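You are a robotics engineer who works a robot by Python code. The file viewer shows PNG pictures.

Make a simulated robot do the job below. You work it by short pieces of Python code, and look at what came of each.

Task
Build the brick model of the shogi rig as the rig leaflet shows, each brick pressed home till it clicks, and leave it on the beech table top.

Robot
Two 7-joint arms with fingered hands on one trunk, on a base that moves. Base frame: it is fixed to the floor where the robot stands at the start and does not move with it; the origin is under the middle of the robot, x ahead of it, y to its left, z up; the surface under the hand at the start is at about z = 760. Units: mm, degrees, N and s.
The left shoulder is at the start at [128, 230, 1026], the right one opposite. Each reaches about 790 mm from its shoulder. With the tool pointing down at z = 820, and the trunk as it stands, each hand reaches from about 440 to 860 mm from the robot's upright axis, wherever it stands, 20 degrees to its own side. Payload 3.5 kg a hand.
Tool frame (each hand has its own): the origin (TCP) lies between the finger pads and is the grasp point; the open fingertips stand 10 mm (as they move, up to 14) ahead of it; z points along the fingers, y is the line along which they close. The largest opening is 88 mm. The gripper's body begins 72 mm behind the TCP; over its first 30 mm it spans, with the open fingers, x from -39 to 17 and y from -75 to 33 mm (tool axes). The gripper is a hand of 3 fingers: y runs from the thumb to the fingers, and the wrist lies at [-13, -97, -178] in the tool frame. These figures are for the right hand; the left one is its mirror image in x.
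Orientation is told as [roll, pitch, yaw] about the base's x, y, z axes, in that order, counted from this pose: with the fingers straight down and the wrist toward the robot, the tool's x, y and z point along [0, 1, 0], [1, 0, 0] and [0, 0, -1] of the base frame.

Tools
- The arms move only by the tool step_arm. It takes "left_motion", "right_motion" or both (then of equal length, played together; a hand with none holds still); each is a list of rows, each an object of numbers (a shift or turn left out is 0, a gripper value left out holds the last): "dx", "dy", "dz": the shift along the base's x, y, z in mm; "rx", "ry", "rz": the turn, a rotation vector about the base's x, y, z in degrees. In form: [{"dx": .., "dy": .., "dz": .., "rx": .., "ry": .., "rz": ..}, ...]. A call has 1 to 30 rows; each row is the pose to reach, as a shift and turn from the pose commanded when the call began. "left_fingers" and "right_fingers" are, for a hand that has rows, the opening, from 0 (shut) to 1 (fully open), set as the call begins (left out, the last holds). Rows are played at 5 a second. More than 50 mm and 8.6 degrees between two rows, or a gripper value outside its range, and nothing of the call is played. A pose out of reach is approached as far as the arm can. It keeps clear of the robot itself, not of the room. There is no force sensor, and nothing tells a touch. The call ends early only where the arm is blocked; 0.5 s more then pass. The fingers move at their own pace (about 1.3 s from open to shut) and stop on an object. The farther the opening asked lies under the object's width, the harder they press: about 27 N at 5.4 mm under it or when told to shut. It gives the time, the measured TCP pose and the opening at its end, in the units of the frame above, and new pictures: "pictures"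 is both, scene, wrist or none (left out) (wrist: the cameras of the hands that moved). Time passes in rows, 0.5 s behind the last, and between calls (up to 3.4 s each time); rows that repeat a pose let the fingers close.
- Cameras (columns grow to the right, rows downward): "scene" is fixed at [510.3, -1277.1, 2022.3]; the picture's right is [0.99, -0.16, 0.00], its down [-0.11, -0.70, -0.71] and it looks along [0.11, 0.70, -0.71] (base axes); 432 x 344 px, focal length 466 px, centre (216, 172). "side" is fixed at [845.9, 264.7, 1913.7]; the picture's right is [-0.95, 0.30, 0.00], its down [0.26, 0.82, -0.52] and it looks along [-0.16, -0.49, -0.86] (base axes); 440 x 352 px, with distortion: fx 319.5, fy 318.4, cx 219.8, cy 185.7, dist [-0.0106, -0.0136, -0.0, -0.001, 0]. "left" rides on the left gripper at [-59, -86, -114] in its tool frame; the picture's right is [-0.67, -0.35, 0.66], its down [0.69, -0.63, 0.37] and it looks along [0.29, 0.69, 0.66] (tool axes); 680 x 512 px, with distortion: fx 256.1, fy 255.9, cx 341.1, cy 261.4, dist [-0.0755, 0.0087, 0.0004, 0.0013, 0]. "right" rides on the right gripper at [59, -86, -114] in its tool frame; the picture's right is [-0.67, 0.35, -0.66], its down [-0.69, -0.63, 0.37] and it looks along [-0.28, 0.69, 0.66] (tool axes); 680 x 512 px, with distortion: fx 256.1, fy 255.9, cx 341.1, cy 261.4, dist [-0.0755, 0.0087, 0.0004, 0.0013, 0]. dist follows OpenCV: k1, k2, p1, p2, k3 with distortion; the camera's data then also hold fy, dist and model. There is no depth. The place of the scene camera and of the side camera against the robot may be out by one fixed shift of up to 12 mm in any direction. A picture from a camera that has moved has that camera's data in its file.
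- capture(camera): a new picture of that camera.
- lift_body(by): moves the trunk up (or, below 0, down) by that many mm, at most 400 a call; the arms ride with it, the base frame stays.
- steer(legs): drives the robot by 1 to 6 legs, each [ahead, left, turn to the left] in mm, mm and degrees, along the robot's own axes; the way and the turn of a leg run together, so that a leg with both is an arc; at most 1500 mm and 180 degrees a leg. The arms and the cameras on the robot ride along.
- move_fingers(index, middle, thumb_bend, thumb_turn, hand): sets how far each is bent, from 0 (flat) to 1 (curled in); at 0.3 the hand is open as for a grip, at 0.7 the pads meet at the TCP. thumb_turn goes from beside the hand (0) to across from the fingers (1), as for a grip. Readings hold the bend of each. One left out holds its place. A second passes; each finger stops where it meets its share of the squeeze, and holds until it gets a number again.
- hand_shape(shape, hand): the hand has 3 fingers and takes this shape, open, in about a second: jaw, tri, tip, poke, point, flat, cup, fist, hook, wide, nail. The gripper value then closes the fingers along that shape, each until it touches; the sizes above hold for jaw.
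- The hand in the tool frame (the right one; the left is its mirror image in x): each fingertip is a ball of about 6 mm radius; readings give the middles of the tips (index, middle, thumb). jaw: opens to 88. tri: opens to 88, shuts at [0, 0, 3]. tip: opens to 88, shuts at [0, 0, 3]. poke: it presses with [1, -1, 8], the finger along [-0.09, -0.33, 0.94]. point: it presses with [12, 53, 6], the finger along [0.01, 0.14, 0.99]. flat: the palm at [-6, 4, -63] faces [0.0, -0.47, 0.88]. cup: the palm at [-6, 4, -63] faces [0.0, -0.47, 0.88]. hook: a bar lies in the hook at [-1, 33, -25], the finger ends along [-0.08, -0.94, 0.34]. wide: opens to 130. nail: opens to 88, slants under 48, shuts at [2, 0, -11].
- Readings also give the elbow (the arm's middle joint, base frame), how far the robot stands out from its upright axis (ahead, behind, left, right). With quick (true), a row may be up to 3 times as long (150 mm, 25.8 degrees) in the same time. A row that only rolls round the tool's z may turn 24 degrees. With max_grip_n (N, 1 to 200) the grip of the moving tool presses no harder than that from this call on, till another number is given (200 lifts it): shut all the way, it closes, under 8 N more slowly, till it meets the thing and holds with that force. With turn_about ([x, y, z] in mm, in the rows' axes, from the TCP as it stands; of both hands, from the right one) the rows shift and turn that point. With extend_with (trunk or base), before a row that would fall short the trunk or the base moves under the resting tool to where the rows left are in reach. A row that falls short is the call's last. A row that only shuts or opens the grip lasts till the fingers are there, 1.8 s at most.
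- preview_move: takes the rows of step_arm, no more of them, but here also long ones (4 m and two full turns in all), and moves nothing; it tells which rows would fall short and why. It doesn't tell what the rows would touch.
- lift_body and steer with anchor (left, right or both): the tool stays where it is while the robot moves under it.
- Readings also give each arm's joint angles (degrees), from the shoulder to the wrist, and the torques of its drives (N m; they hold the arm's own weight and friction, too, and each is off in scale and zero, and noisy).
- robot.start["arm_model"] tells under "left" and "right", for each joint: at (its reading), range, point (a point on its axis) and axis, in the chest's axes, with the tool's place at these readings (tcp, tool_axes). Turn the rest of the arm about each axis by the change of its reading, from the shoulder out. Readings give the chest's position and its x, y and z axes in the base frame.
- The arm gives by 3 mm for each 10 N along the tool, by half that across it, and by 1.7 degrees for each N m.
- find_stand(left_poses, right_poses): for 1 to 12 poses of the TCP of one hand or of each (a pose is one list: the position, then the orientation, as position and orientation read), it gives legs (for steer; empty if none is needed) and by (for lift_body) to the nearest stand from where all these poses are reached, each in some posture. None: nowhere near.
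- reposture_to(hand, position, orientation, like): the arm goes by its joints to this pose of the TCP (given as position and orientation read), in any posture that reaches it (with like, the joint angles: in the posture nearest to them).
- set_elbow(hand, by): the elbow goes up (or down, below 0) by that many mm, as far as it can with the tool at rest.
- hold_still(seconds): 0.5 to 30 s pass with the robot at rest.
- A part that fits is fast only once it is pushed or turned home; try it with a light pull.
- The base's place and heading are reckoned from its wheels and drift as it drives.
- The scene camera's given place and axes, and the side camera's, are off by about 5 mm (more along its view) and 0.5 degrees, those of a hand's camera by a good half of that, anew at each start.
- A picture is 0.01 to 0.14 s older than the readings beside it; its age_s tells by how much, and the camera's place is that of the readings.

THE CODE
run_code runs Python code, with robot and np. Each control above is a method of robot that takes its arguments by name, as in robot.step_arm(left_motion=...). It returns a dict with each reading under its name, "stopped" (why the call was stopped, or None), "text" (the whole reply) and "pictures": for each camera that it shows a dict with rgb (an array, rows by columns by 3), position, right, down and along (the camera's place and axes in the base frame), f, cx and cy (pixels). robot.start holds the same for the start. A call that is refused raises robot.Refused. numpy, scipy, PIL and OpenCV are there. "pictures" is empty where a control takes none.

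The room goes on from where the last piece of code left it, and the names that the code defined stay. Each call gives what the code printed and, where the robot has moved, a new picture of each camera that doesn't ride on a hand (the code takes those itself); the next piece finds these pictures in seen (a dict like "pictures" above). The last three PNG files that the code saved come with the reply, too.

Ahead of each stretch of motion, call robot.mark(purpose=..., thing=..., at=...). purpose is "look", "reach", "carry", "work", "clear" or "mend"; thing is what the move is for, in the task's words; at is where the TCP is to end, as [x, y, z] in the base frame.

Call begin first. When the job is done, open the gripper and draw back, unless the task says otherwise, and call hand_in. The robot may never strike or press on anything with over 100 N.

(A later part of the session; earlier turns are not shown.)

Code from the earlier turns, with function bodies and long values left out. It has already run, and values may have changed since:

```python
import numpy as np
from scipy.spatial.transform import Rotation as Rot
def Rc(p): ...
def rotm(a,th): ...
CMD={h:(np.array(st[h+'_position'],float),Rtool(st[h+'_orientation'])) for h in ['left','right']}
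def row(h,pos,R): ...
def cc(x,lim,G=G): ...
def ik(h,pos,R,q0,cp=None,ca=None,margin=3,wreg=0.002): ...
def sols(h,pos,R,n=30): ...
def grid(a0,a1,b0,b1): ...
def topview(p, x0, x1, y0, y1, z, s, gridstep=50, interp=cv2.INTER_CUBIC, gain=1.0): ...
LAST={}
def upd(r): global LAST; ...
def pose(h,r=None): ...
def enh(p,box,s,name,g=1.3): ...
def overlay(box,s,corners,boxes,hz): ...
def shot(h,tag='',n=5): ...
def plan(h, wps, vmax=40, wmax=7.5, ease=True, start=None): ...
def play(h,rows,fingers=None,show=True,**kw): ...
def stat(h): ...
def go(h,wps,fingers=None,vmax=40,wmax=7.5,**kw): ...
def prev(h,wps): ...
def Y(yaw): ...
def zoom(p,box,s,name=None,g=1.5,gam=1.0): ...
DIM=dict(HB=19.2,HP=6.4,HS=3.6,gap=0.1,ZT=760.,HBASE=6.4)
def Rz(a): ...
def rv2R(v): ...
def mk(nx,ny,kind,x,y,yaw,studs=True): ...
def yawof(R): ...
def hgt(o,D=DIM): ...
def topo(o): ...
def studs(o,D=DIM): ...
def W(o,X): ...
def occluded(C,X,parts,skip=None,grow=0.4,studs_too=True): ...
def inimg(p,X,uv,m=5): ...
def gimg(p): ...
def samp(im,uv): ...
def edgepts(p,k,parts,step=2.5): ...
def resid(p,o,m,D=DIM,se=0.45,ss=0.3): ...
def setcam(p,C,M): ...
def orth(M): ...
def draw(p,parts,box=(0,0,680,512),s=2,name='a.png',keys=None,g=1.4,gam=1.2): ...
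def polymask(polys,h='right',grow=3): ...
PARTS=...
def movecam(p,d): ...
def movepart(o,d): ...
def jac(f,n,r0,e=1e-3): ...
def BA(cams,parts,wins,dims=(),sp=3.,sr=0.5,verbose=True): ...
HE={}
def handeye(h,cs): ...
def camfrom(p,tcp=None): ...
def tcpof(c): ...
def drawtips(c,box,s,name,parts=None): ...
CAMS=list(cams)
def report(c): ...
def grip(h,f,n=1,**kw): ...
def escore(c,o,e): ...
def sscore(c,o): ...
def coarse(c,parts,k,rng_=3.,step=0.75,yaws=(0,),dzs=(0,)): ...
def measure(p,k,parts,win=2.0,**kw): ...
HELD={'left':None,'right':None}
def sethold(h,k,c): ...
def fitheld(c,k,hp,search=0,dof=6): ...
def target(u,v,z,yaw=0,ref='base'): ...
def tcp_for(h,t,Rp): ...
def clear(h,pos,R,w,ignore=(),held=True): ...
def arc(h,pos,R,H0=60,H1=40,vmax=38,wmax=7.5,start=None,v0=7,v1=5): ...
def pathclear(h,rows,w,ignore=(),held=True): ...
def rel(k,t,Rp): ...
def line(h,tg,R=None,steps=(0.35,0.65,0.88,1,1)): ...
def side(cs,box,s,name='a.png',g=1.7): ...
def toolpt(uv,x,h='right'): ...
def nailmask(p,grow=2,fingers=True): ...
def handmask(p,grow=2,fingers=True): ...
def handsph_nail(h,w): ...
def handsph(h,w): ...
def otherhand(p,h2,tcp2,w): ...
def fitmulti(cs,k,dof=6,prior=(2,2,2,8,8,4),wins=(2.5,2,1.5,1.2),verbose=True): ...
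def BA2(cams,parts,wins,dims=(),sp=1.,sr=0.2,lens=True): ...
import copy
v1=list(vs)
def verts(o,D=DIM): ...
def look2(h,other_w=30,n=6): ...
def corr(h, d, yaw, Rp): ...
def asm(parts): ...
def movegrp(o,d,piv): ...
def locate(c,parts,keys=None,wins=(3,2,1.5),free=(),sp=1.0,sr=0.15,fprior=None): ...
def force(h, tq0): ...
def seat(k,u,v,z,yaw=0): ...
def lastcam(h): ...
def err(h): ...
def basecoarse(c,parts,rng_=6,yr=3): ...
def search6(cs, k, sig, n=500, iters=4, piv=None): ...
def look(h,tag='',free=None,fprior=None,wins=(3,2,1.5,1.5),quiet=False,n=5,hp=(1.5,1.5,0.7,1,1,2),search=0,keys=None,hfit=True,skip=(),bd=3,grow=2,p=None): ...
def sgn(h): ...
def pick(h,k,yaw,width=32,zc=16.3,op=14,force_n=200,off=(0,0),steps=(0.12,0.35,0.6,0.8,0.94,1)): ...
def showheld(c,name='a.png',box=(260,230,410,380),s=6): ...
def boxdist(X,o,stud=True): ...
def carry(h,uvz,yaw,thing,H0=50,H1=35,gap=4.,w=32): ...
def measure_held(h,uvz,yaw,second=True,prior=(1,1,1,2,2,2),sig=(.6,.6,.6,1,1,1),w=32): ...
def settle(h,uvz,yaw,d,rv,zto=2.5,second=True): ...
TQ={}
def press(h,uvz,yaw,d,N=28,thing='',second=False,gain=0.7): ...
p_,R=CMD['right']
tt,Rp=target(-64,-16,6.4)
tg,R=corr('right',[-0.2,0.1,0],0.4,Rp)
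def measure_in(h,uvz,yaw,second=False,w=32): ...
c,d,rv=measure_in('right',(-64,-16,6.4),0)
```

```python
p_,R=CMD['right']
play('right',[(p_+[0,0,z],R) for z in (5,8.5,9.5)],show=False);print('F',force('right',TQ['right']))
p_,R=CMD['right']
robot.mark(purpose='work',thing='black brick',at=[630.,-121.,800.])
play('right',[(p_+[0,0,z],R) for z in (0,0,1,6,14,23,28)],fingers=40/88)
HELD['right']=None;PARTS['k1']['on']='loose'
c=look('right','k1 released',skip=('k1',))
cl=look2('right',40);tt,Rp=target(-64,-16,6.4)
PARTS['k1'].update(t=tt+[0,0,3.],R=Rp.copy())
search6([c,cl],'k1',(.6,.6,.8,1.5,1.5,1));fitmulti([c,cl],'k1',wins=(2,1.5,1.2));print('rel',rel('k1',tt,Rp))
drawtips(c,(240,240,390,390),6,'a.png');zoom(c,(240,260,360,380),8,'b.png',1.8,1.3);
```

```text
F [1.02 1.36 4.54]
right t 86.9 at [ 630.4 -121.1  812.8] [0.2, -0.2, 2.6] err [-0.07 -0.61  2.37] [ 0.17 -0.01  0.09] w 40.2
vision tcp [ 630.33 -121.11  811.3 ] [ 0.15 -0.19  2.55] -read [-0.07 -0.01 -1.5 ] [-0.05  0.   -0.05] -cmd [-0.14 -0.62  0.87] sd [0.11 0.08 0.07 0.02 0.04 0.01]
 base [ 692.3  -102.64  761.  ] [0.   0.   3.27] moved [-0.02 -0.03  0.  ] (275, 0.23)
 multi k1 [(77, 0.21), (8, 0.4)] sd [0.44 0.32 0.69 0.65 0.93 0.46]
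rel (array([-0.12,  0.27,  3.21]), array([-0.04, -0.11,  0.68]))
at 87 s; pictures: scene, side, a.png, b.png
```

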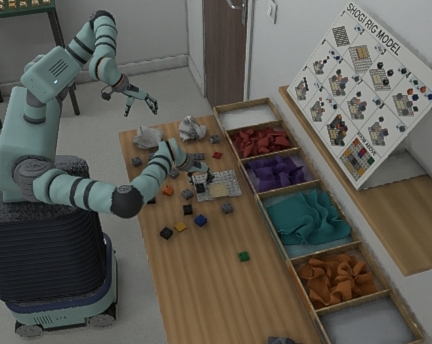

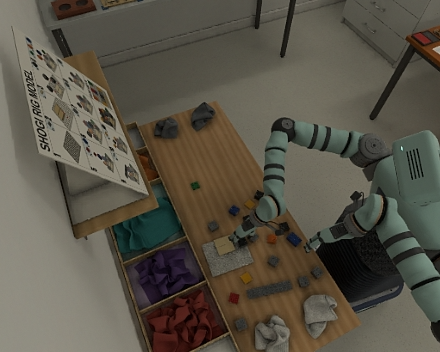

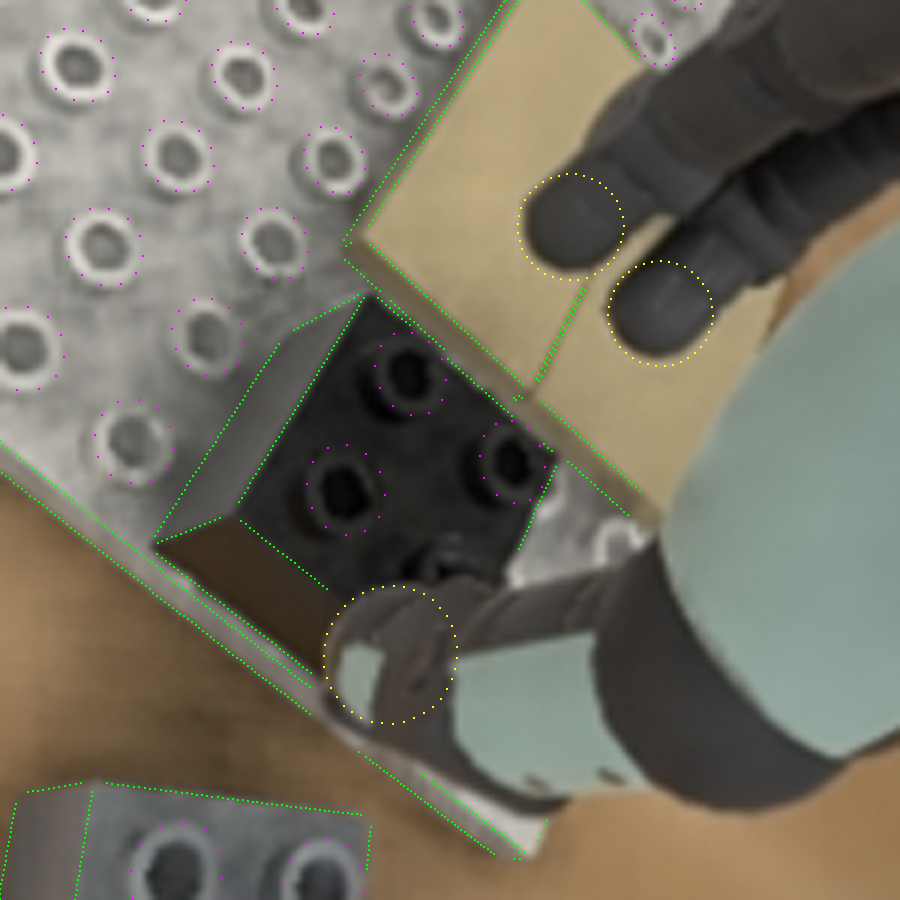

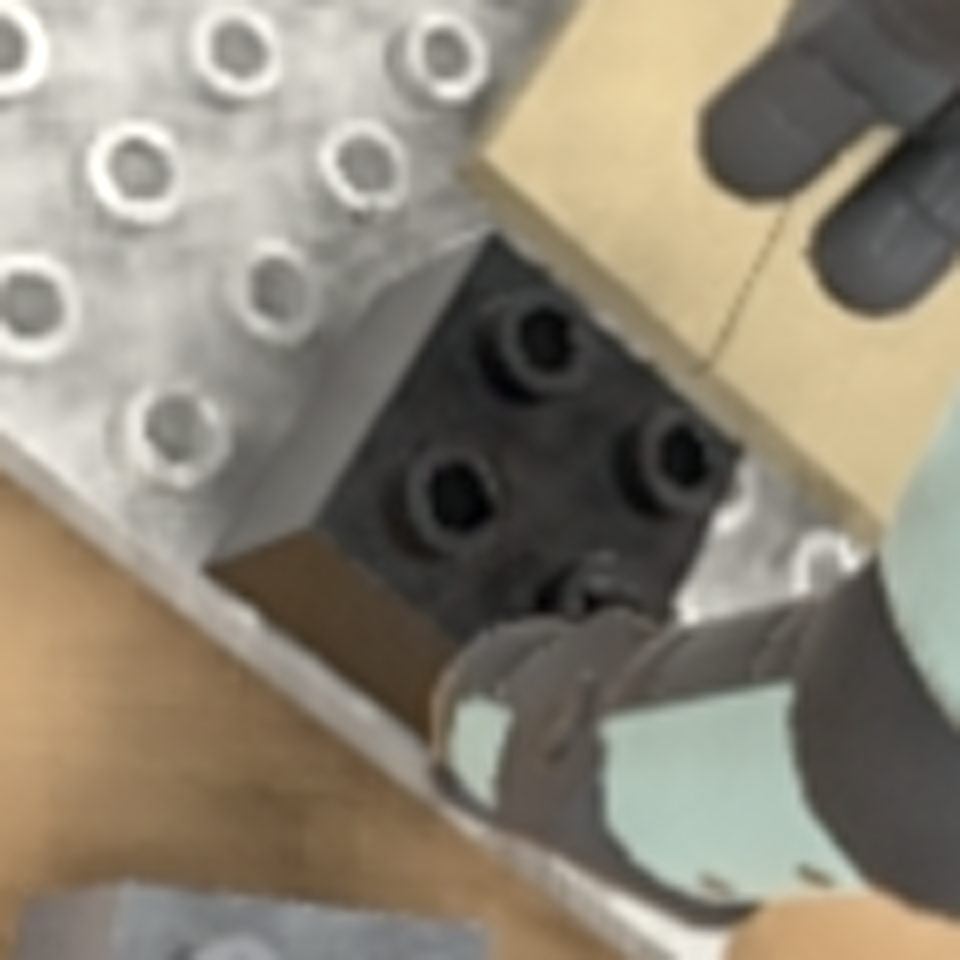

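```python
def check(h,k,uvz,yaw,second=True,w=8,z0=1.0):
    c=look(h,k+' top press',skip=(k,),grow=4);tt,Rp=target(*uvz,yaw);cs=[c]
    if second: cs.append(look2(h,w))
    PARTS[k].update(t=tt+[0,0,z0],R=Rp.copy())
    search6(cs,k,(.2,.2,1.4,1,1,.3),n=300,iters=3);fitmulti(cs,k,prior=(.5,.5,2,2,2,1),wins=(2,1.5,1.2));d,rv=rel(k,tt,Rp);print('rel',d,rv);c['second']=cs[-1]
    return c,d,rv
R=Y(yawof(Rp));e=err('right');xy=(tt+R@[1.3,-0.5,0])[:2]-e[:2]*0.7;TQ['right']=np.array(LAST['right_joint torques'])
play('right',[(np.r_[xy,z],R) for z in (810,809,806,802,798,794,791,790.5)],fingers=4/88)
print(LAST['right_fingertips'],force('right',TQ['right']))
c,d,rv=check('right','k1',(-64,-16,6.4),0)
drawtips(c,(240,240,390,390),6,'a.png');
```

```text
right t 89.0 at [ 629.3 -120.6  796.3] [0.3, -0.5, 3.3] err [ 0.46 -0.04  5.8 ] [ 0.33 -0.48  0.03] w 7.3
[[6.2, 1.1, -0.1], [-9.3, 0.9, -2.7], [-1.0, -0.9, -2.0]] [ 0.02  2.28 20.99]
vision tcp [ 629.05 -120.9   796.85] [ 0.27 -0.55  3.25] -read [-0.25 -0.3   0.55] [-0.03 -0.05 -0.05] -cmd [ 0.21 -0.34  6.35] sd [0.1  0.08 0.07 0.02 0.04 0.01]
 base [ 692.22 -102.64  761.  ] [0.   0.   3.26] moved [-0.08  0.    0.  ] (308, 0.27)
 multi k1 [(21, 0.37), (1, 0.74)] sd [0.43 0.38 0.83 1.25 1.15 0.81]
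rel [ 0.4  -0.64 -1.18] [-2.93 -0.47  0.59]
at 89 s; pictures: scene, side, a.png
```

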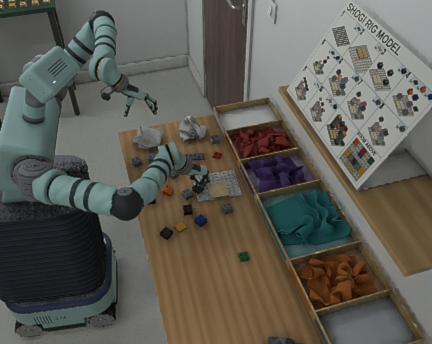

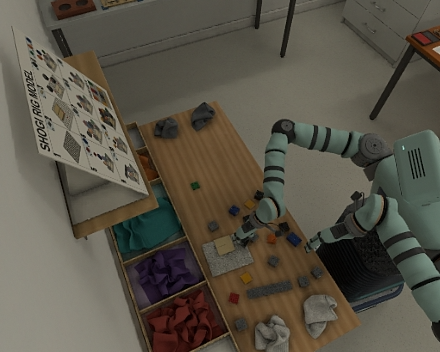

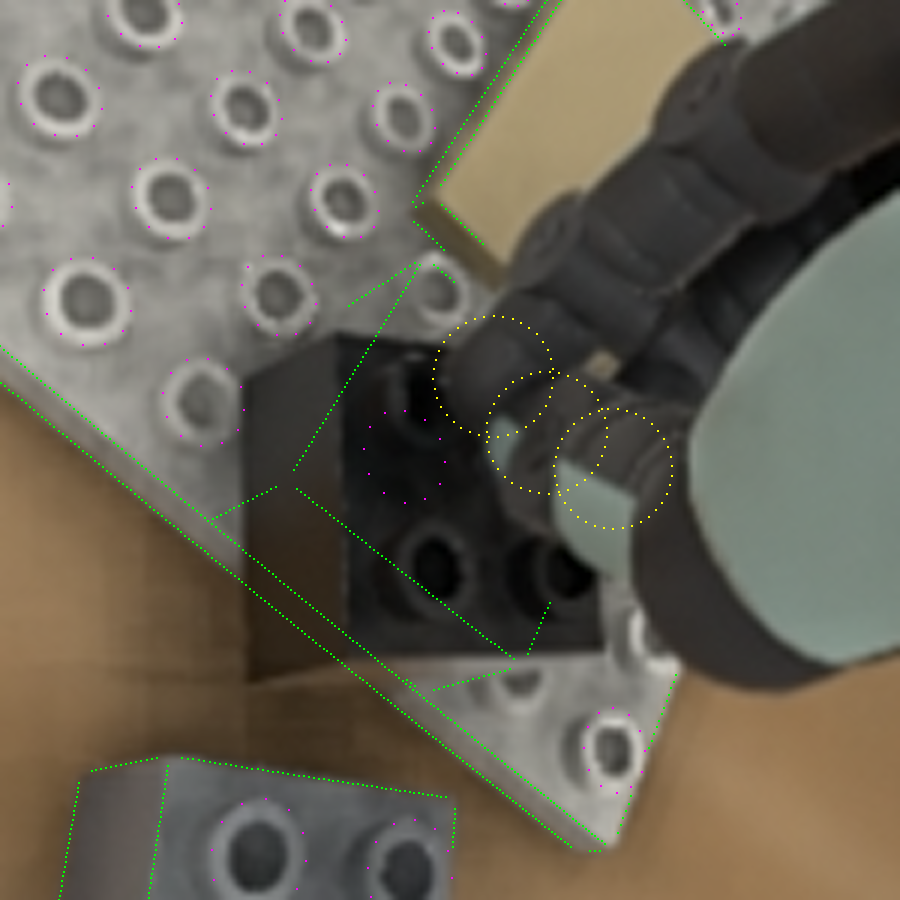

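```python
robot.mark(purpose='mend',thing='black brick',at=[629.,-121.,825.])
p_,R=CMD['right']
play('right',[(np.r_[p_[:2],z],R) for z in (796,802,810,820,826)])
c=look('right','k1 askew',skip=('k1',),grow=4);cl=look2('right',8);tt,Rp=target(-64,-16,6.4)
zoom(c,(230,250,380,400),6,'a.png',1.6,1.3)
best=None
for yw in range(-45,45,6):
  for du in range(-12,5,2):
    for dv in range(-14,5,2):
        q=dict(PARTS['k1']);q.update(t=tt+Rp@[du,dv,4.4],R=Rp@Rz(yw));PARTS['k1']=q
        if du==-12 and dv==-14: 
            PARTS['k1']=dict(q,t=tt+Rp@[-4,-6,4.4]);e=edgepts(c,'k1',PARTS)
        s=escore(c,q,e)+sscore(c,q)
        if best is None or s>best[0]: best=(s,q)
PARTS['k1']=best[1];print(rel('k1',tt,Rp))
search6([c,cl],'k1',(1,1,.2,1,1,3));fitmulti([c,cl],'k1',prior=(2,2,.3,3,3,3));print(rel('k1',tt,Rp))
drawtips(c,(230,250,380,400),6,'b.png');
```

```text
right t 90.3 at [ 628.  -121.5  825.2] [0.3, 0.2, 3.4] err [-0.84 -0.94 -0.8 ] [0.29 0.22 0.13] w 4.3
vision tcp [ 628.17 -120.8   825.31] [0.16 0.09 3.43] -read [0.17 0.7  0.11] [-0.14 -0.12  0.03] -cmd [-0.67 -0.24 -0.69] sd [0.12 0.09 0.08 0.02 0.04 0.01]
 base [ 692.22 -102.64  761.  ] [0.   0.   3.25] moved [ 0.01 -0.    0.  ] (293, 0.22)
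(array([-6. , -0. ,  4.4]), array([ 0.,  0., 39.]))
 multi k1 [(86, 0.29), (24, 0.28)] sd [0.32 0.27 0.29 0.8  0.86 0.67]
(array([-5.33,  0.76,  4.14]), array([ 0.82, -0.41, 40.69]))
at 90 s; pictures: scene, side, a.png, b.png
```

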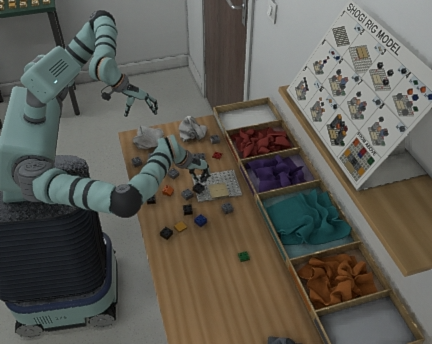

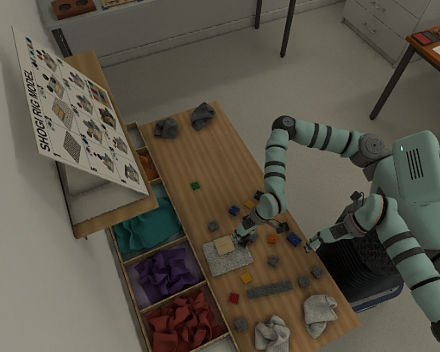

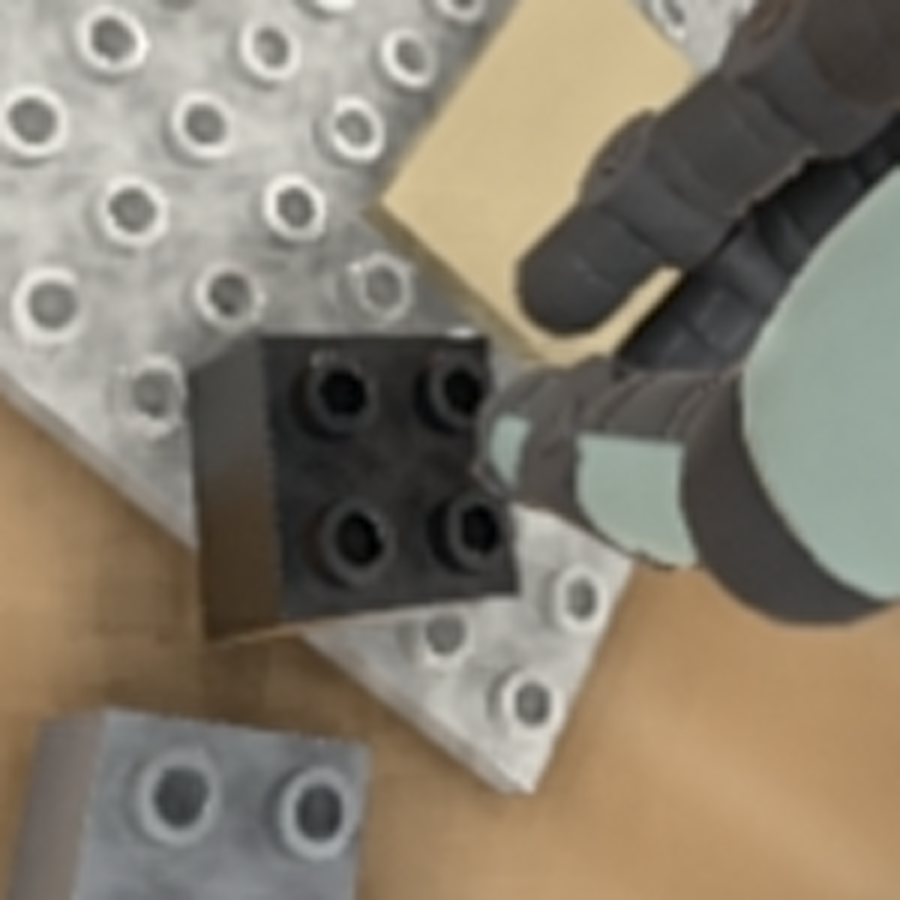

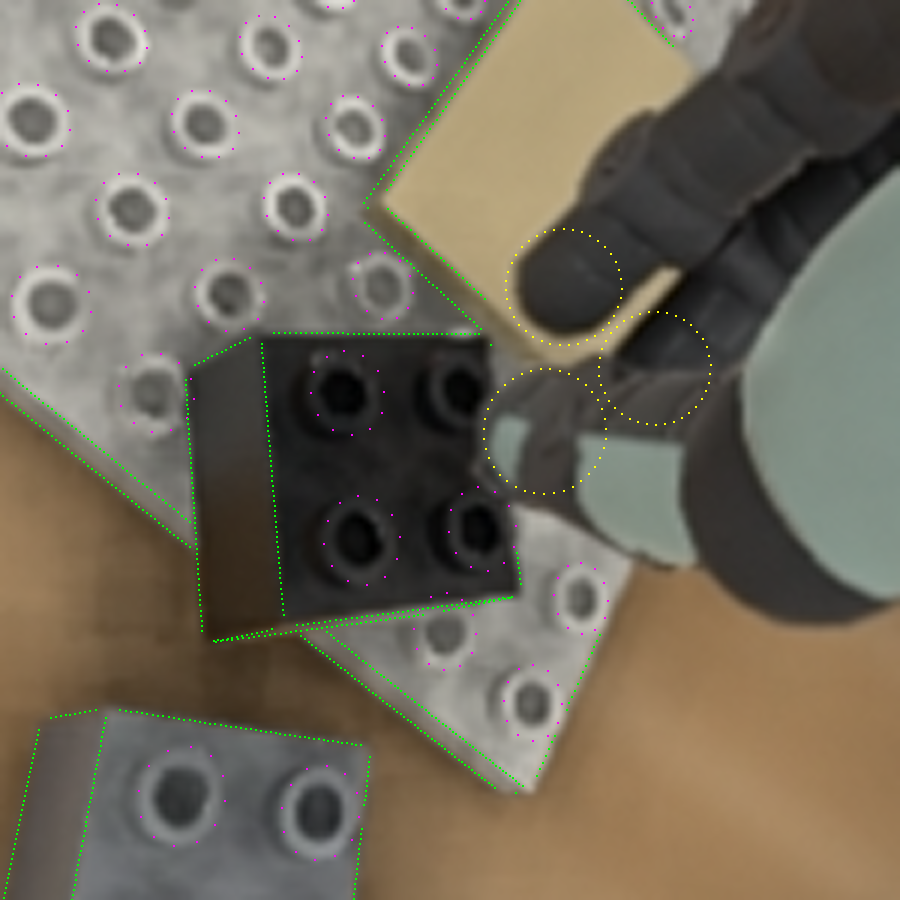

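```python
def regamma(c,gam):
    q=dict(c);a=(np.clip(c['f32'],0,255)/255.)**gam
    q['glin']=a.astype(np.float32);return q
import inspect
msrc=open('vis.py').read();i=msrc.index('def measure(p,k,parts,win=2.0,dostud');j=msrc.index('def resid(')
m2=msrc[i:j].replace('def measure(','def _measure(')
m2=m2.replace("        w=np.clip(b/12,0.15,1)\n","""        w=np.clip(b/12,0.15,1)
        if GAM!=1:
            # place of the half level in linear light
            s2=np.linspace(-1.75,1.75,15);c0=uv+nr*off[:,None]
            pr=np.mean([samp(g,c0[:,None]+nr[:,None]*s2[None,:,None]+tg[:,None]*a) for a in(-1,0,1)],0)
            pl=(np.clip(pr,0,255)/255)**GAM;dl=pl[:,-2:].mean(1)-pl[:,:2].mean(1);dg=pr[:,-2:].mean(1)-pr[:,:2].mean(1)
            fl=((pl-pl[:,:2].mean(1)[:,None])*dl[:,None]).sum(2)/((dl*dl).sum(1)[:,None]+1e-9)
            fg=((pr-pr[:,:2].mean(1)[:,None])*dg[:,None]).sum(2)/((dg*dg).sum(1)[:,None]+1e-9)
            off=off+np.clip((np.clip(fg,0,1)-np.clip(fl,0,1)).sum(1)*0.25,-0.5,0.5)
""")
exec(m2);open('vis.py','a').write('\n'+m2)
def freefit(c,k,P_):
    keep=dict(P_[k]);q=dict(c);q['prior']=(c['position'].copy(),Rc(c))
    q=locate(q,P_,[k],(1.5,1.2),{k:6},sp=1e-3,sr=1e-3,fprior={k:(9,9,9,.3,.3,3)});d=P_[k]['t']-keep['t'];P_[k]=keep
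    return d[2],q['fit'].get(k,(0,0)),q['fsd'][k][2]
tests=[x for x in CAMS if x.get('tag') in('over tanA','over tanA 2','nail over tanA','over tanB','over k1','k1 askew','tanA released')]
Pt=copy.deepcopy(PARTS);Pt['k1']=mk(2,2,'B',571.15,-85.6,16.34);Pt.pop('tanA');Pt.pop('tanB')
for GAM in (1,1.6,2.2):
    out={}
    for x in tests:
        for k in ('k1','k2','k3','k4','g3','g4','g6','blue3','yelB','orange'):
            if k=='k1' and x['tag']=='k1 askew': continue
            if np.linalg.norm(Pt[k]['t']-x['position'])>190: continue
            dz,f,s_=freefit(x,k,Pt)
            if f[0]>60 and s_<1: out.setdefault(k[0],[]).append(round(dz,2))
    print(GAM,{k:(np.round(np.mean(v),2),v) for k,v in out.items()})
```

```text
1 {'k': (np.float64(-0.18), [np.float64(-0.19), np.float64(0.14), np.float64(-0.24), np.float64(-0.45)]), 'g': (np.float64(0.06), [np.float64(0.41), np.float64(-0.06), np.float64(-0.17)]), 'b': (np.float64(0.1), [np.float64(0.51), np.float64(-0.31)]), 'o': (np.float64(0.39), [np.float64(0.39)])}
1.6 {'k': (np.float64(0.14), [np.float64(0.18), np.float64(0.54), np.float64(0.04), np.float64(-0.19)]), 'g': (np.float64(-0.08), [np.float64(0.16), np.float64(-0.03), np.float64(-0.36)]), 'b': (np.float64(0.06), [np.float64(0.46), np.float64(-0.35)]), 'o': (np.float64(0.12), [np.float64(0.12)])}
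2.2 {'k': (np.float64(0.46), [np.float64(0.53), np.float64(0.9), np.float64(0.31), np.float64(0.08)]), 'g': (np.float64(-0.21), [np.float64(-0.05), np.float64(0.01), np.float64(-0.59)]), 'b': (np.float64(-0.02), [np.float64(0.39), np.float64(-0.43)]), 'o': (np.float64(-0.17), [np.float64(-0.17)])}
at 90 s; pictures: none, as the robot has not moved
```

```python
keep=dict(PARTS['k1']);tt,Rp=target(-64,-16,6.4)
sel=[x for x in CAMS if str(x.get('tag')).startswith('k1 ') and x['tag'] not in('k1 closed','k1 top press')]
for GAM in (1,1.6,2.2):
  print('gamma',GAM)
  for x in sel:
    held=x['tag'] in('k1 hover','k1 pressed')
    if x['tag']=='k1 askew': PARTS['k1']=dict(keep)
    else: PARTS['k1']=dict(keep,t=tt+[-0.5,0,3.5 if tcpof(x)[0][2]<789 or not held else 8.6]+([2,0,0] if held and tcpof(x)[0][2]>789 else 0),R=Rp.copy(),on='hand' if held else 'loose')
    fitmulti([x],'k1',prior=(5,5,5,.7,.7,3),wins=(2.5,2,1.5,1.2,1.2),verbose=False);print('  ',x['tag'],round(tcpof(x)[0][2],1),*rel('k1',tt,Rp))
PARTS['k1']=keep;GAM=1.6
```

```text
gamma 1
   k1 hover 790.7 [ 2.39 -0.6   7.74] [-0.04  0.02  1.45]
   k1 hover 785.9 [-0.63 -0.51  3.48] [ 0.19 -0.03  0.19]
   k1 pressed 783.8 [-0.98 -0.39  3.42] [ 0.17 -0.18  0.19]
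   k1 pressed 782.1 [-0.69 -0.41  3.15] [ 0.14 -0.19  0.65]
   k1 hover 784.1 [0.25 0.16 3.15] [0.22 0.09 1.04]
   k1 pressed 782.5 [-0.15  0.4   3.36] [ 0.01 -0.04  0.77]
   k1 released 811.3 [-0.    0.2   3.07] [-0.02 -0.03  0.65]
   k1 askew 825.3 [-4.69  0.42  2.83] [ 0.88 -0.38 40.78]
gamma 1.6
   k1 hover 790.7 [ 2.07 -0.4   8.21] [-0.19  0.07  1.43]
   k1 hover 785.9 [-0.98 -0.3   3.99] [0.03 0.04 0.14]
   k1 pressed 783.8 [-1.27 -0.22  3.82] [ 0.02 -0.14  0.13]
   k1 pressed 782.1 [-0.93 -0.27  3.45] [-0.01 -0.17  0.59]
   k1 hover 784.1 [-0.01  0.33  3.54] [0.08 0.13 1.01]
   k1 pressed 782.5 [-0.41  0.56  3.69] [-0.12 -0.05  0.73]
   k1 released 811.3 [-0.37  0.43  3.7 ] [-0.13 -0.01  0.6 ]
   k1 askew 825.3 [-5.15  0.68  3.7 ] [ 0.8  -0.31 40.78]
gamma 2.2
   k1 hover 790.7 [ 1.77 -0.22  8.67] [-0.32  0.09  1.38]
   k1 hover 785.9 [-1.26 -0.13  4.38] [-0.09  0.08  0.09]
   k1 pressed 783.8 [-1.47 -0.1   4.08] [-0.09 -0.11  0.08]
   k1 pressed 782.1 [-1.12 -0.16  3.7 ] [-0.13 -0.17  0.56]
   k1 hover 784.1 [-0.26  0.49  3.89] [-0.03  0.14  0.98]
   k1 pressed 782.5 [-0.65  0.7   4.  ] [-0.25  0.01  0.67]
   k1 released 811.3 [-0.7   0.64  4.28] [-0.22  0.    0.56]
   k1 askew 825.3 [-5.42  0.88  4.23] [ 0.76 -0.3  40.78]
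at 90 s; pictures: none, as the robot has not moved
```

```python
GAM=2.2
Pt={k:dict(o) for k,o in copy.deepcopy(PARTS).items() if k not in('tanA',)}
Pt['base'].update(t=np.array([692.87,-101.86,761.]),R=Rz(3.02));Pt['tanB']=mk(4,2,'P',460.1,5.3,29.3,False);Pt['k1']=mk(2,2,'B',571.15,-85.6,16.34)
v3=[dict(v) for v in v1]
BA2(v3,Pt,[2,1.5],lens=False,sp=2,sr=0.3)
BA2(v3,Pt,[1.5,1.5,1.2],dims=('gap','zb','HS','lip','HB','HP','HBASE'),lens=False,sp=2,sr=0.3)
```

```text
2 11091 med 0.31 {'HB': 19.2, 'HP': 6.4, 'HS': 4.42, 'gap': 0.24, 'ZT': 761.0, 'HBASE': 6.4, 'zb': 0.3, 'lip': 7.11} lens [ 0. -0. -0. -0.  0.  0. -0. -0.]
1.5 11021 med 0.287 {'HB': 19.2, 'HP': 6.4, 'HS': 4.42, 'gap': 0.24, 'ZT': 761.0, 'HBASE': 6.4, 'zb': 0.3, 'lip': 7.11} lens [ 0. -0. -0. -0.  0.  0. -0. -0.]
1.5 11011 med 0.263 {'HB': 20.11, 'HP': 7.4, 'HS': 4.4, 'gap': 0.27, 'ZT': 761.0, 'HBASE': 7.15, 'zb': 1.0, 'lip': 8.07} lens [ 0. -0. -0. -0.  0.  0. -0. -0.]
1.5 11010 med 0.264 {'HB': 20.12, 'HP': 7.43, 'HS': 4.4, 'gap': 0.27, 'ZT': 761.0, 'HBASE': 7.16, 'zb': 1.01, 'lip': 8.08} lens [ 0. -0. -0. -0.  0.  0. -0. -0.]
1.2 10721 med 0.25 {'HB': 20.11, 'HP': 7.41, 'HS': 4.4, 'gap': 0.27, 'ZT': 761.0, 'HBASE': 7.15, 'zb': 0.99, 'lip': 8.07} lens [ 0. -0. -0. -0.  0.  0. -0. -0.]
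at 90 s; pictures: none, as the robot has not moved
```

```python
DIM.update(HB=19.2,HP=6.4,HS=4.42,gap=0.25,HBASE=6.4,zb=0.05,lip=7.0)
BA2(v3,Pt,[2,1.5,1.2],dims=('HBASE','lip'),lens=False,sp=2,sr=0.3);DIM['HBASE']=6.4
print(HE['right'][0],HE['left'][0])
handeye('right',[v for v in v3 if v['hand']=='right']);handeye('left',[v for v in v3 if v['hand']=='left'])
for k in Pt:
    if k not in('base','tanB','k1'): print(k,Pt[k]['t']-PARTS[k]['t'],end='; ');PARTS[k]=Pt[k]
c=look('right','k1 askew',skip=('k1',),grow=4);cl=look2('right',8);tt,Rp=target(-64,-16,6.4)
fitmulti([c,cl],'k1',prior=(2,2,2,1,1,3));print(rel('k1',tt,Rp))
for k in('tanA','tanB'):
    keep=dict(PARTS[k]);fitmulti([c,cl],k,prior=(1,1,2,3,3,1),wins=(1.5,1.2));print(k,rel(k,keep['t'],keep['R']));PARTS[k]=keep
o=PARTS['k1']
for yw in (yawof(o['R']),yawof(o['R'])-90):
    print(yw,clear('right',o['t']+[0,0,16.3],Y(yw),46,('k1',)))
```

```text
2 11199 med 0.287 {'HB': 19.2, 'HP': 6.4, 'HS': 4.42, 'gap': 0.25, 'ZT': 761.0, 'HBASE': 6.24, 'zb': 0.05, 'lip': 7.15} lens [ 0. -0. -0. -0.  0.  0. -0. -0.]
1.5 11023 med 0.266 {'HB': 19.2, 'HP': 6.4, 'HS': 4.42, 'gap': 0.25, 'ZT': 761.0, 'HBASE': 6.21, 'zb': 0.05, 'lip': 7.13} lens [ 0. -0. -0. -0.  0.  0. -0. -0.]
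1.2 10729 med 0.251 {'HB': 19.2, 'HP': 6.4, 'HS': 4.42, 'gap': 0.25, 'ZT': 761.0, 'HBASE': 6.22, 'zb': 0.05, 'lip': 7.14} lens [ 0. -0. -0. -0.  0.  0. -0. -0.]
[  59.13  -85.89 -118.  ] [ -54.67  -81.42 -112.02]
right [  59.07  -85.74 -117.7 ] [0.85 0.52 0.48]
left [ -55.08  -81.34 -111.88] [0. 0. 0.]
yelA [0.13 0.44 0.  ]; yelB [-0.01  0.31  0.  ]; red [0.09 0.31 0.  ]; green [-0.28  0.75  0.  ]; beam [0.13 0.31 0.  ]; g1 [0.21 0.54 0.  ]; g2 [-0.15  0.09  0.  ]; g3 [-0.08  0.19  0.  ]; g4 [0.04 0.18 0.  ]; g5 [0.16 0.11 0.  ]; g6 [0.17 0.08 0.  ]; k2 [-0.14  0.21  0.  ]; k3 [0.03 0.61 0.  ]; k4 [0.14 0.14 0.  ]; blue2 [-0.2   0.21  0.  ]; blue3 [0.15 0.06 0.  ]; orange [0.05 0.15 0.  ]; vision tcp [ 627.94 -120.74  825.58] [0.18 0.09 3.44] -read [-0.06  0.76  0.38] [-0.12 -0.12  0.04] -cmd [-0.9  -0.18 -0.42] sd [0.12 0.09 0.08 0.02 0.04 0.01]
 base [ 692.33 -102.53  761.  ] [0.   0.   3.26] moved [0.1  0.11 0.  ] (284, 0.28)
 multi k1 [(83, 0.19), (22, 0.15)] sd [0.54 0.3  0.99 0.63 0.65 0.62]
(array([-5.43,  0.8 ,  4.16]), array([ 0.55, -0.35, 40.65]))
 multi tanA [] sd [1. 1. 2. 3. 3. 1.]
tanA (array([0., 0., 0.]), array([0., 0., 0.]))
 multi tanB [(48, 0.14)] sd [0.84 0.4  0.98 1.83 0.59 0.7 ]
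tanB (array([-0.03, -0.01, -0.26]), array([ 0.02,  0.48, -0.06]))
43.910525664848585 (-6.7, 'g3')
-46.089474335151415 (7.2, 'base')
at 90 s; pictures: none, as the robot has not moved
```

```python
o=PARTS['k1'];o['R']=Rz(yawof(o['R']));o['t'][2]=761+6.4+4.4;yw=yawof(o['R'])-90
Rg=Y(yw);g=o['t']+[0,0,16.3+26]
print(prev('right',[(g,Rg),(g-[0,0,26],Rg)]))
robot.mark(purpose='mend',thing='black brick',at=[float(x) for x in g-[0,0,26]])
go('right',[(g,Rg)],fingers=46/88,wmax=8.4)
c=look('right','over k1 again',free={'k1':3});print(PARTS['k1']['t'],yawof(PARTS['k1']['R']),c['fit'].get('k1'))
def pick(h,k,yaw,width=32,zc=16.8,op=14,force_n=200,off=(0,0),steps=(0.3,0.6,0.85,1),minclear=1.5):
    o=PARTS[k];Rg=Y(yaw);g=o['t']-Rg@[-1.0*sgn(h)+off[0],off[1],0]+[0,0,zc];e=err(h)
    cl_=clear(h,g,Rg,width+op,(k,));print('clear',cl_)
    if cl_[0]<minclear: raise RuntimeError('too close')
    tg=g-np.r_[e[:2]*0.6,0.3]
    f=(width+op)/88
    play(h,line(h,tg,Rg,steps=steps),fingers=None if abs(LAST[h+'_grip_width']-width-op)<3 else f,show=False)
    play(h,[(tg,Rg)]*1,fingers=0,max_grip_n=force_n)
    print(LAST[h+'_fingertips'])
    c=look(h,k+' closed',skip=(k,),grow=4)
    PARTS[k]['on']='hand';fitheld(c,k,(3,3,4),3,3);sethold(h,k,c)
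    return c
c=pick('right','k1',yawof(PARTS['k1']['R'])-90,force_n=20);showheld(c)
```

```text
every row is in reach
right t 92.2 at [ 622.8 -120.5  814.4] [0.1, 0.3, -46.1] err [-1.08  1.16  0.3 ] [ 0.29  0.14 -0.01] w 44.7
vision tcp [ 622.84 -121.78  815.04] [  0.08   0.32 -46.05] -read [ 0.04 -1.28  0.64] [-0.    0.03  0.05] -cmd [-1.04 -0.12  0.94] sd [0.13 0.13 0.1  0.04 0.04 0.02]
 base [ 692.38 -102.58  761.  ] [0.   0.   3.26] moved [ 0.06 -0.04  0.  ] (421, 0.22)
[ 623.96 -121.63  771.8 ] 43.54574685557303 (84, 0.19)
clear (8.0, 'base')
right t 94.9 at [ 624.8 -119.6  789.3] [0.1, 0.1, -46.4] err [-0.51  1.26  1.  ] [ 0.14 -0.    0.05] w 24.1
[[4.4, 18.2, 2.7], [-8.2, 17.5, 2.6], [-0.1, -20.3, 2.3]]
vision tcp [ 624.35 -121.03  788.57] [  0.07   0.19 -46.39] -read [-0.45 -1.43 -0.73] [0.04 0.08 0.02] -cmd [-0.95 -0.16  0.27] sd [0.09 0.1  0.1  0.04 0.03 0.02]
 base [ 692.31 -102.56  761.  ] [0.   0.   3.25] moved [-0.07  0.02  0.  ] (388, 0.22)
 held fit {'k1': (63, 0.23)} {'k1': array([0.15, 0.15, 0.51])}
in hand k1 [-1.07 -1.3  16.77] rot [-0.19  0.07 89.34]
at 95 s; pictures: scene, side, a.png
```

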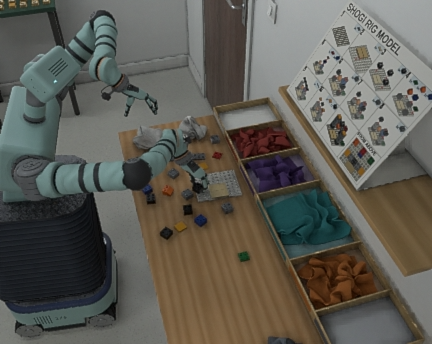

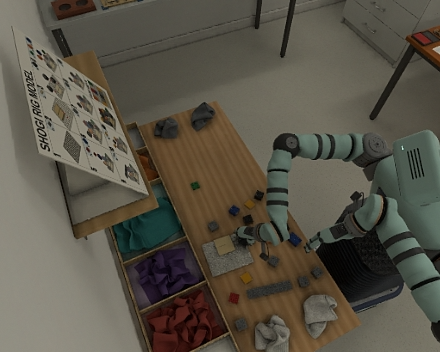

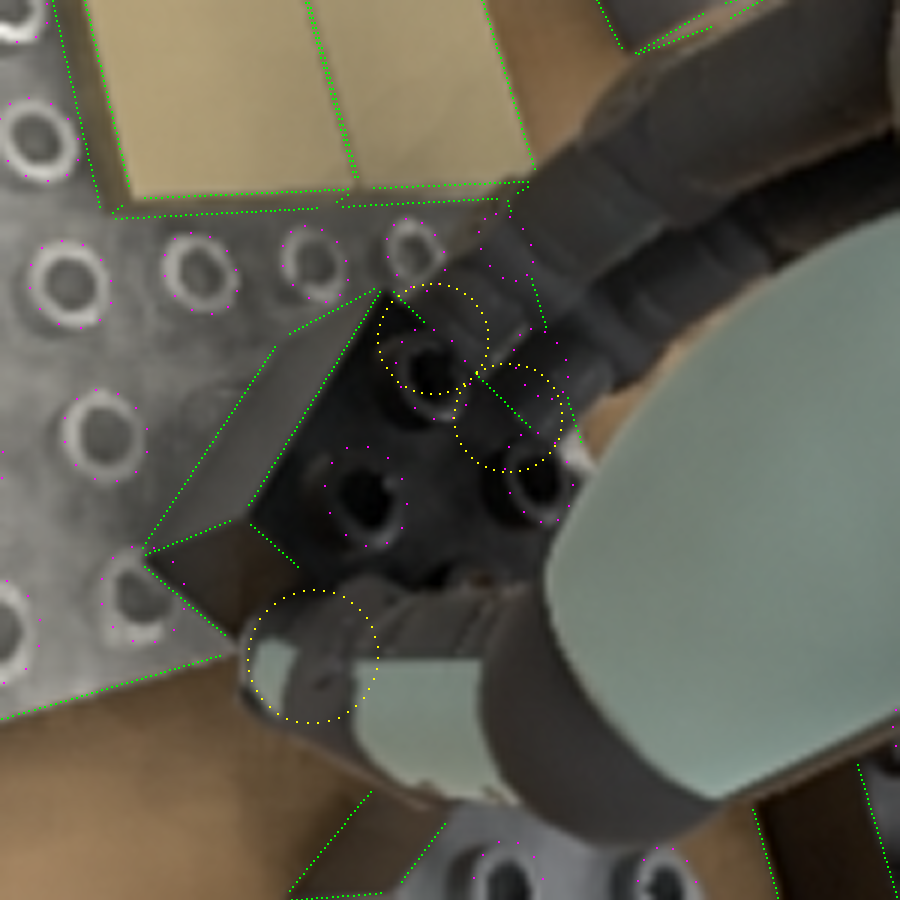

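```python
def measure_held(h,uvz,yaw,second=False,prior=(.7,.7,.25,.5,.5,1.5),sig=None,w=32,quiet=False):
    k=HELD[h][0];c=look(h,k+' hover',hfit=False,quiet=quiet);cs=[c]
    if second: cs.append(look2(h,w))
    if sig: search6(cs,k,sig,n=300,iters=3)
    fitmulti(cs,k,prior=prior,wins=(2,1.5,1.2));sethold(h,k,c)
    tt,Rp=target(*uvz,yaw);d,rv=rel(k,tt,PARTS['base']['R']);rv=Rot.from_matrix(PARTS[k]['R']@Rp.T).as_rotvec(degrees=True)
    print('REL',d,rv);c['second']=cs[-1]
    return c,d,rv
def bR(): return Rz(yawof(PARTS['base']['R']))
U=(-64,-16,6.4);tt,Rp=target(*U,90);pos,R=tcp_for('right',tt+[0,0,4.4+2.0],Rp)
p_,Ra=CMD['right']
rows=plan('right',[(p_+[0,0,5],Ra)],ease=False)+plan('right',[(pos+[0,0,3],R)],start=(p_+[0,0,5],Ra),wmax=8.4)+[(pos+[0,0,1],R),(pos,R)]
print(pathclear('right',rows,26))
robot.mark(purpose='mend',thing='black brick',at=[float(x) for x in pos-[0,0,6.4]])
play('right',rows)
c,d,rv=measure_held('right',U,90);showheld(c)
```

```text
[(4.6, 'base'), (4.7, 'base'), (4.7, 'base'), (4.8, 'base'), (4.8, 'base'), (4.9, 'base'), (4.9, 'base'), (5.0, 'base'), (5.0, 'base'), (3.0, 'base'), (2.0, 'base')]
right t 97.4 at [ 631.1 -121.7  790.8] [0.0, 0.3, 3.7] err [ 0.5  -0.67  0.23] [-0.08  0.11 -0.21] w 23.2
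vision tcp [ 630.44 -121.7   790.45] [0.06 0.27 3.72] -read [-0.66  0.   -0.35] [ 0.06 -0.03  0.02] -cmd [-0.16 -0.67 -0.12] sd [0.09 0.07 0.06 0.02 0.03 0.01]
 base [ 692.34 -102.53  761.  ] [0.   0.   3.27] moved [0.03 0.03 0.  ] (303, 0.39)
 multi k1 [(67, 0.23)] sd [0.23 0.16 0.23 0.37 0.44 0.43]
in hand k1 [-1.17 -1.28 16.77] rot [-0.12  0.3  91.24]
REL [-0.24 -0.77  6.28] [-0.25  0.13  1.7 ]
at 97 s; pictures: scene, side, a.png
```

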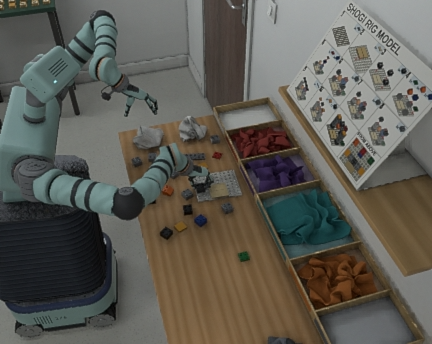

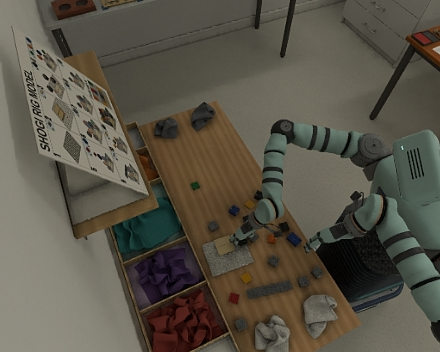

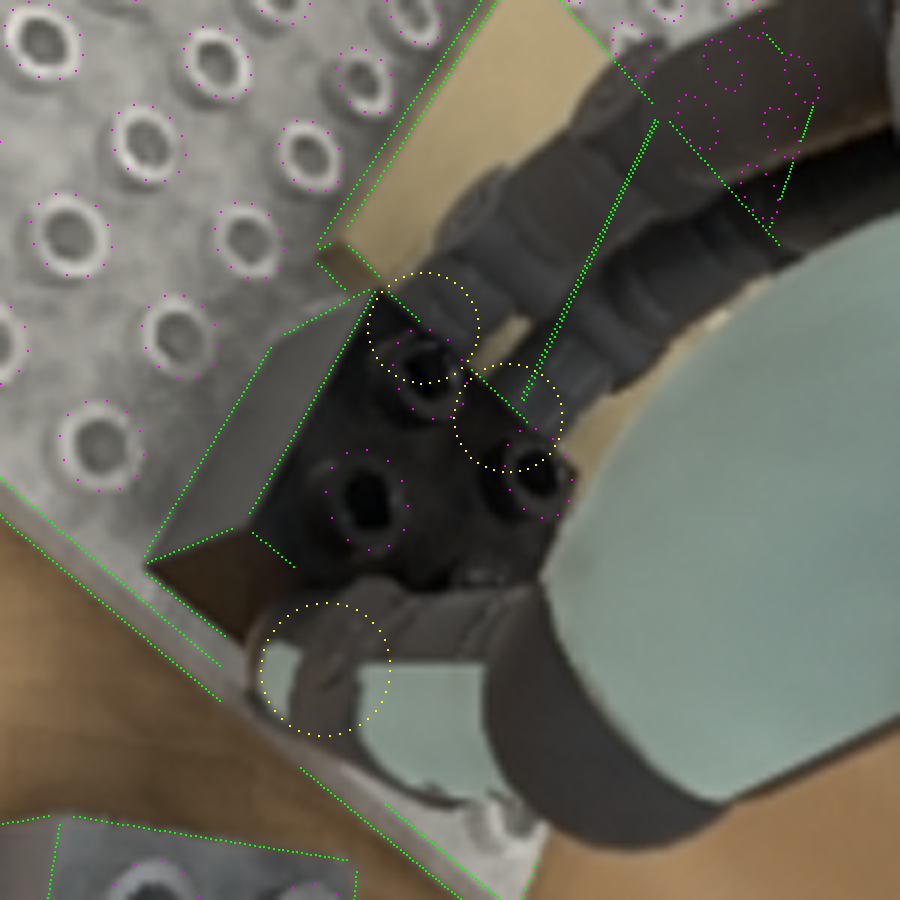

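```python
def settle(h,uvz,yaw,d,rv,zto=3.0,gain=1.0,extra=(0,0),**kw):
    tg,R=corr(h,[d[0]*gain-extra[0],d[1]*gain-extra[1],0],rv[2],bR());dz=d[2]-zto
    if d[2]>4.8: TQ[h]=np.array(LAST[h+'_joint torques'])
    play(h,[(tg-[0,0,dz*s],R) for s in(0.1,0.45,0.8,1)],show=False);print('F',force(h,TQ[h]))
    return measure_held(h,uvz,yaw,**kw)
c,d,rv=settle('right',U,90,d,rv)
```

```text
F [3.39 2.1  0.56]
vision tcp [ 630.32 -120.76  787.88] [0.12 0.29 2.19] -read [-1.08 -0.56 -0.62] [ 0.02 -0.01 -0.01] -cmd [-0.51 -0.47  0.59] sd [0.09 0.08 0.06 0.02 0.04 0.01]
 base [ 692.26 -102.49  761.  ] [0.   0.   3.28] moved [-0.08  0.04  0.  ] (288, 0.33)
 multi k1 [(66, 0.19)] sd [0.23 0.15 0.23 0.35 0.44 0.42]
in hand k1 [-1.51 -1.14 16.74] rot [-0.11  0.15 92.81]
REL [-0.13 -0.15  3.74] [-0.03  0.17  1.72]
at 98 s; pictures: scene, side
```

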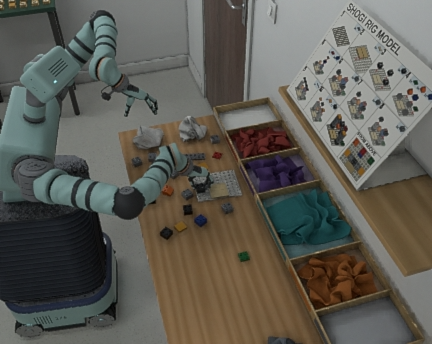

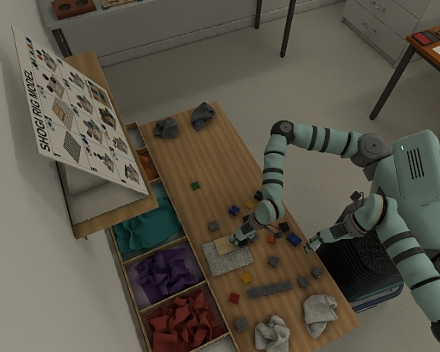

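```python
tg,R=corr('right',[d[0],d[1],0],rv[2],bR())
robot.mark(purpose='work',thing='black brick',at=[float(tg[0]),float(tg[1]),784.])
play('right',[(tg-[0,0,z],R) for z in (0.5,2,5,8,10.5)],show=False,max_grip_n=200);print('F',force('right',TQ['right']),LAST['right_fingertips'])
def measure_in(h,uvz,yaw,second=False,w=32):
    k=HELD[h][0];c=look(h,k+' pressed',hfit=False);tt,Rp=target(*uvz,yaw);cs=[c]
    if second: cs.append(look2(h,w))
    o=PARTS[k];z=float(np.clip((o['t']-tt)[2]+0.8,0,4));o.update(t=tt+[0,0,z],R=Rp.copy())
    search6(cs,k,(.4,.4,1.2,1,1,.5),n=300,iters=3);fitmulti(cs,k,prior=(1,1,2,2,2,1),wins=(2,1.5,1.2));sethold(h,k,c)
    d,rv=rel(k,tt,bR());rv=Rot.from_matrix(PARTS[k]['R']@Rp.T).as_rotvec(degrees=True);keep=dict(PARTS[k])
    PARTS[k].update(t=tt+[0,0,d[2]],R=Rp.copy());fitmulti(cs,k,prior=(.05,.05,2,2,2,.1),wins=(1.5,1.2));d2,rv2=rel(k,tt,Rp);PARTS[k]=keep
    print('REL free',d,rv,' centred',d2,rv2);return c,d,rv
c,d,rv=measure_in('right',U,90);showheld(c)
```

```text
F [ 3.21  3.28 16.8 ] [[3.0, 17.2, 3.1], [-10.0, 18.1, 3.4], [-1.7, -20.6, 2.0]]
vision tcp [ 630.16 -119.73  782.87] [0.17 0.06 0.9 ] -read [-0.24  0.07 -0.73] [-0.13 -0.04 -0.1 ] -cmd [-0.85  0.43  6.08] sd [0.08 0.07 0.06 0.02 0.04 0.01]
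 base [ 691.76 -102.43  761.  ] [0.   0.   3.18] moved [-0.5   0.06  0.  ] (293, 0.36)
 multi k1 [(56, 0.21)] sd [0.74 0.34 0.86 0.55 0.86 0.45]
in hand k1 [-2.38 -1.13 15.81] rot [-0.35  0.35 91.53]
 multi k1 [(65, 0.35)] sd [0.05 0.05 0.31 0.38 0.69 0.1 ]
REL free [ 0.29 -0.14 -0.35] [-0.17 -0.3  -0.75]  centred [ 0.   -0.    0.07] [-0.25  0.29 -0.02]
at 100 s; pictures: scene, side, a.png
```

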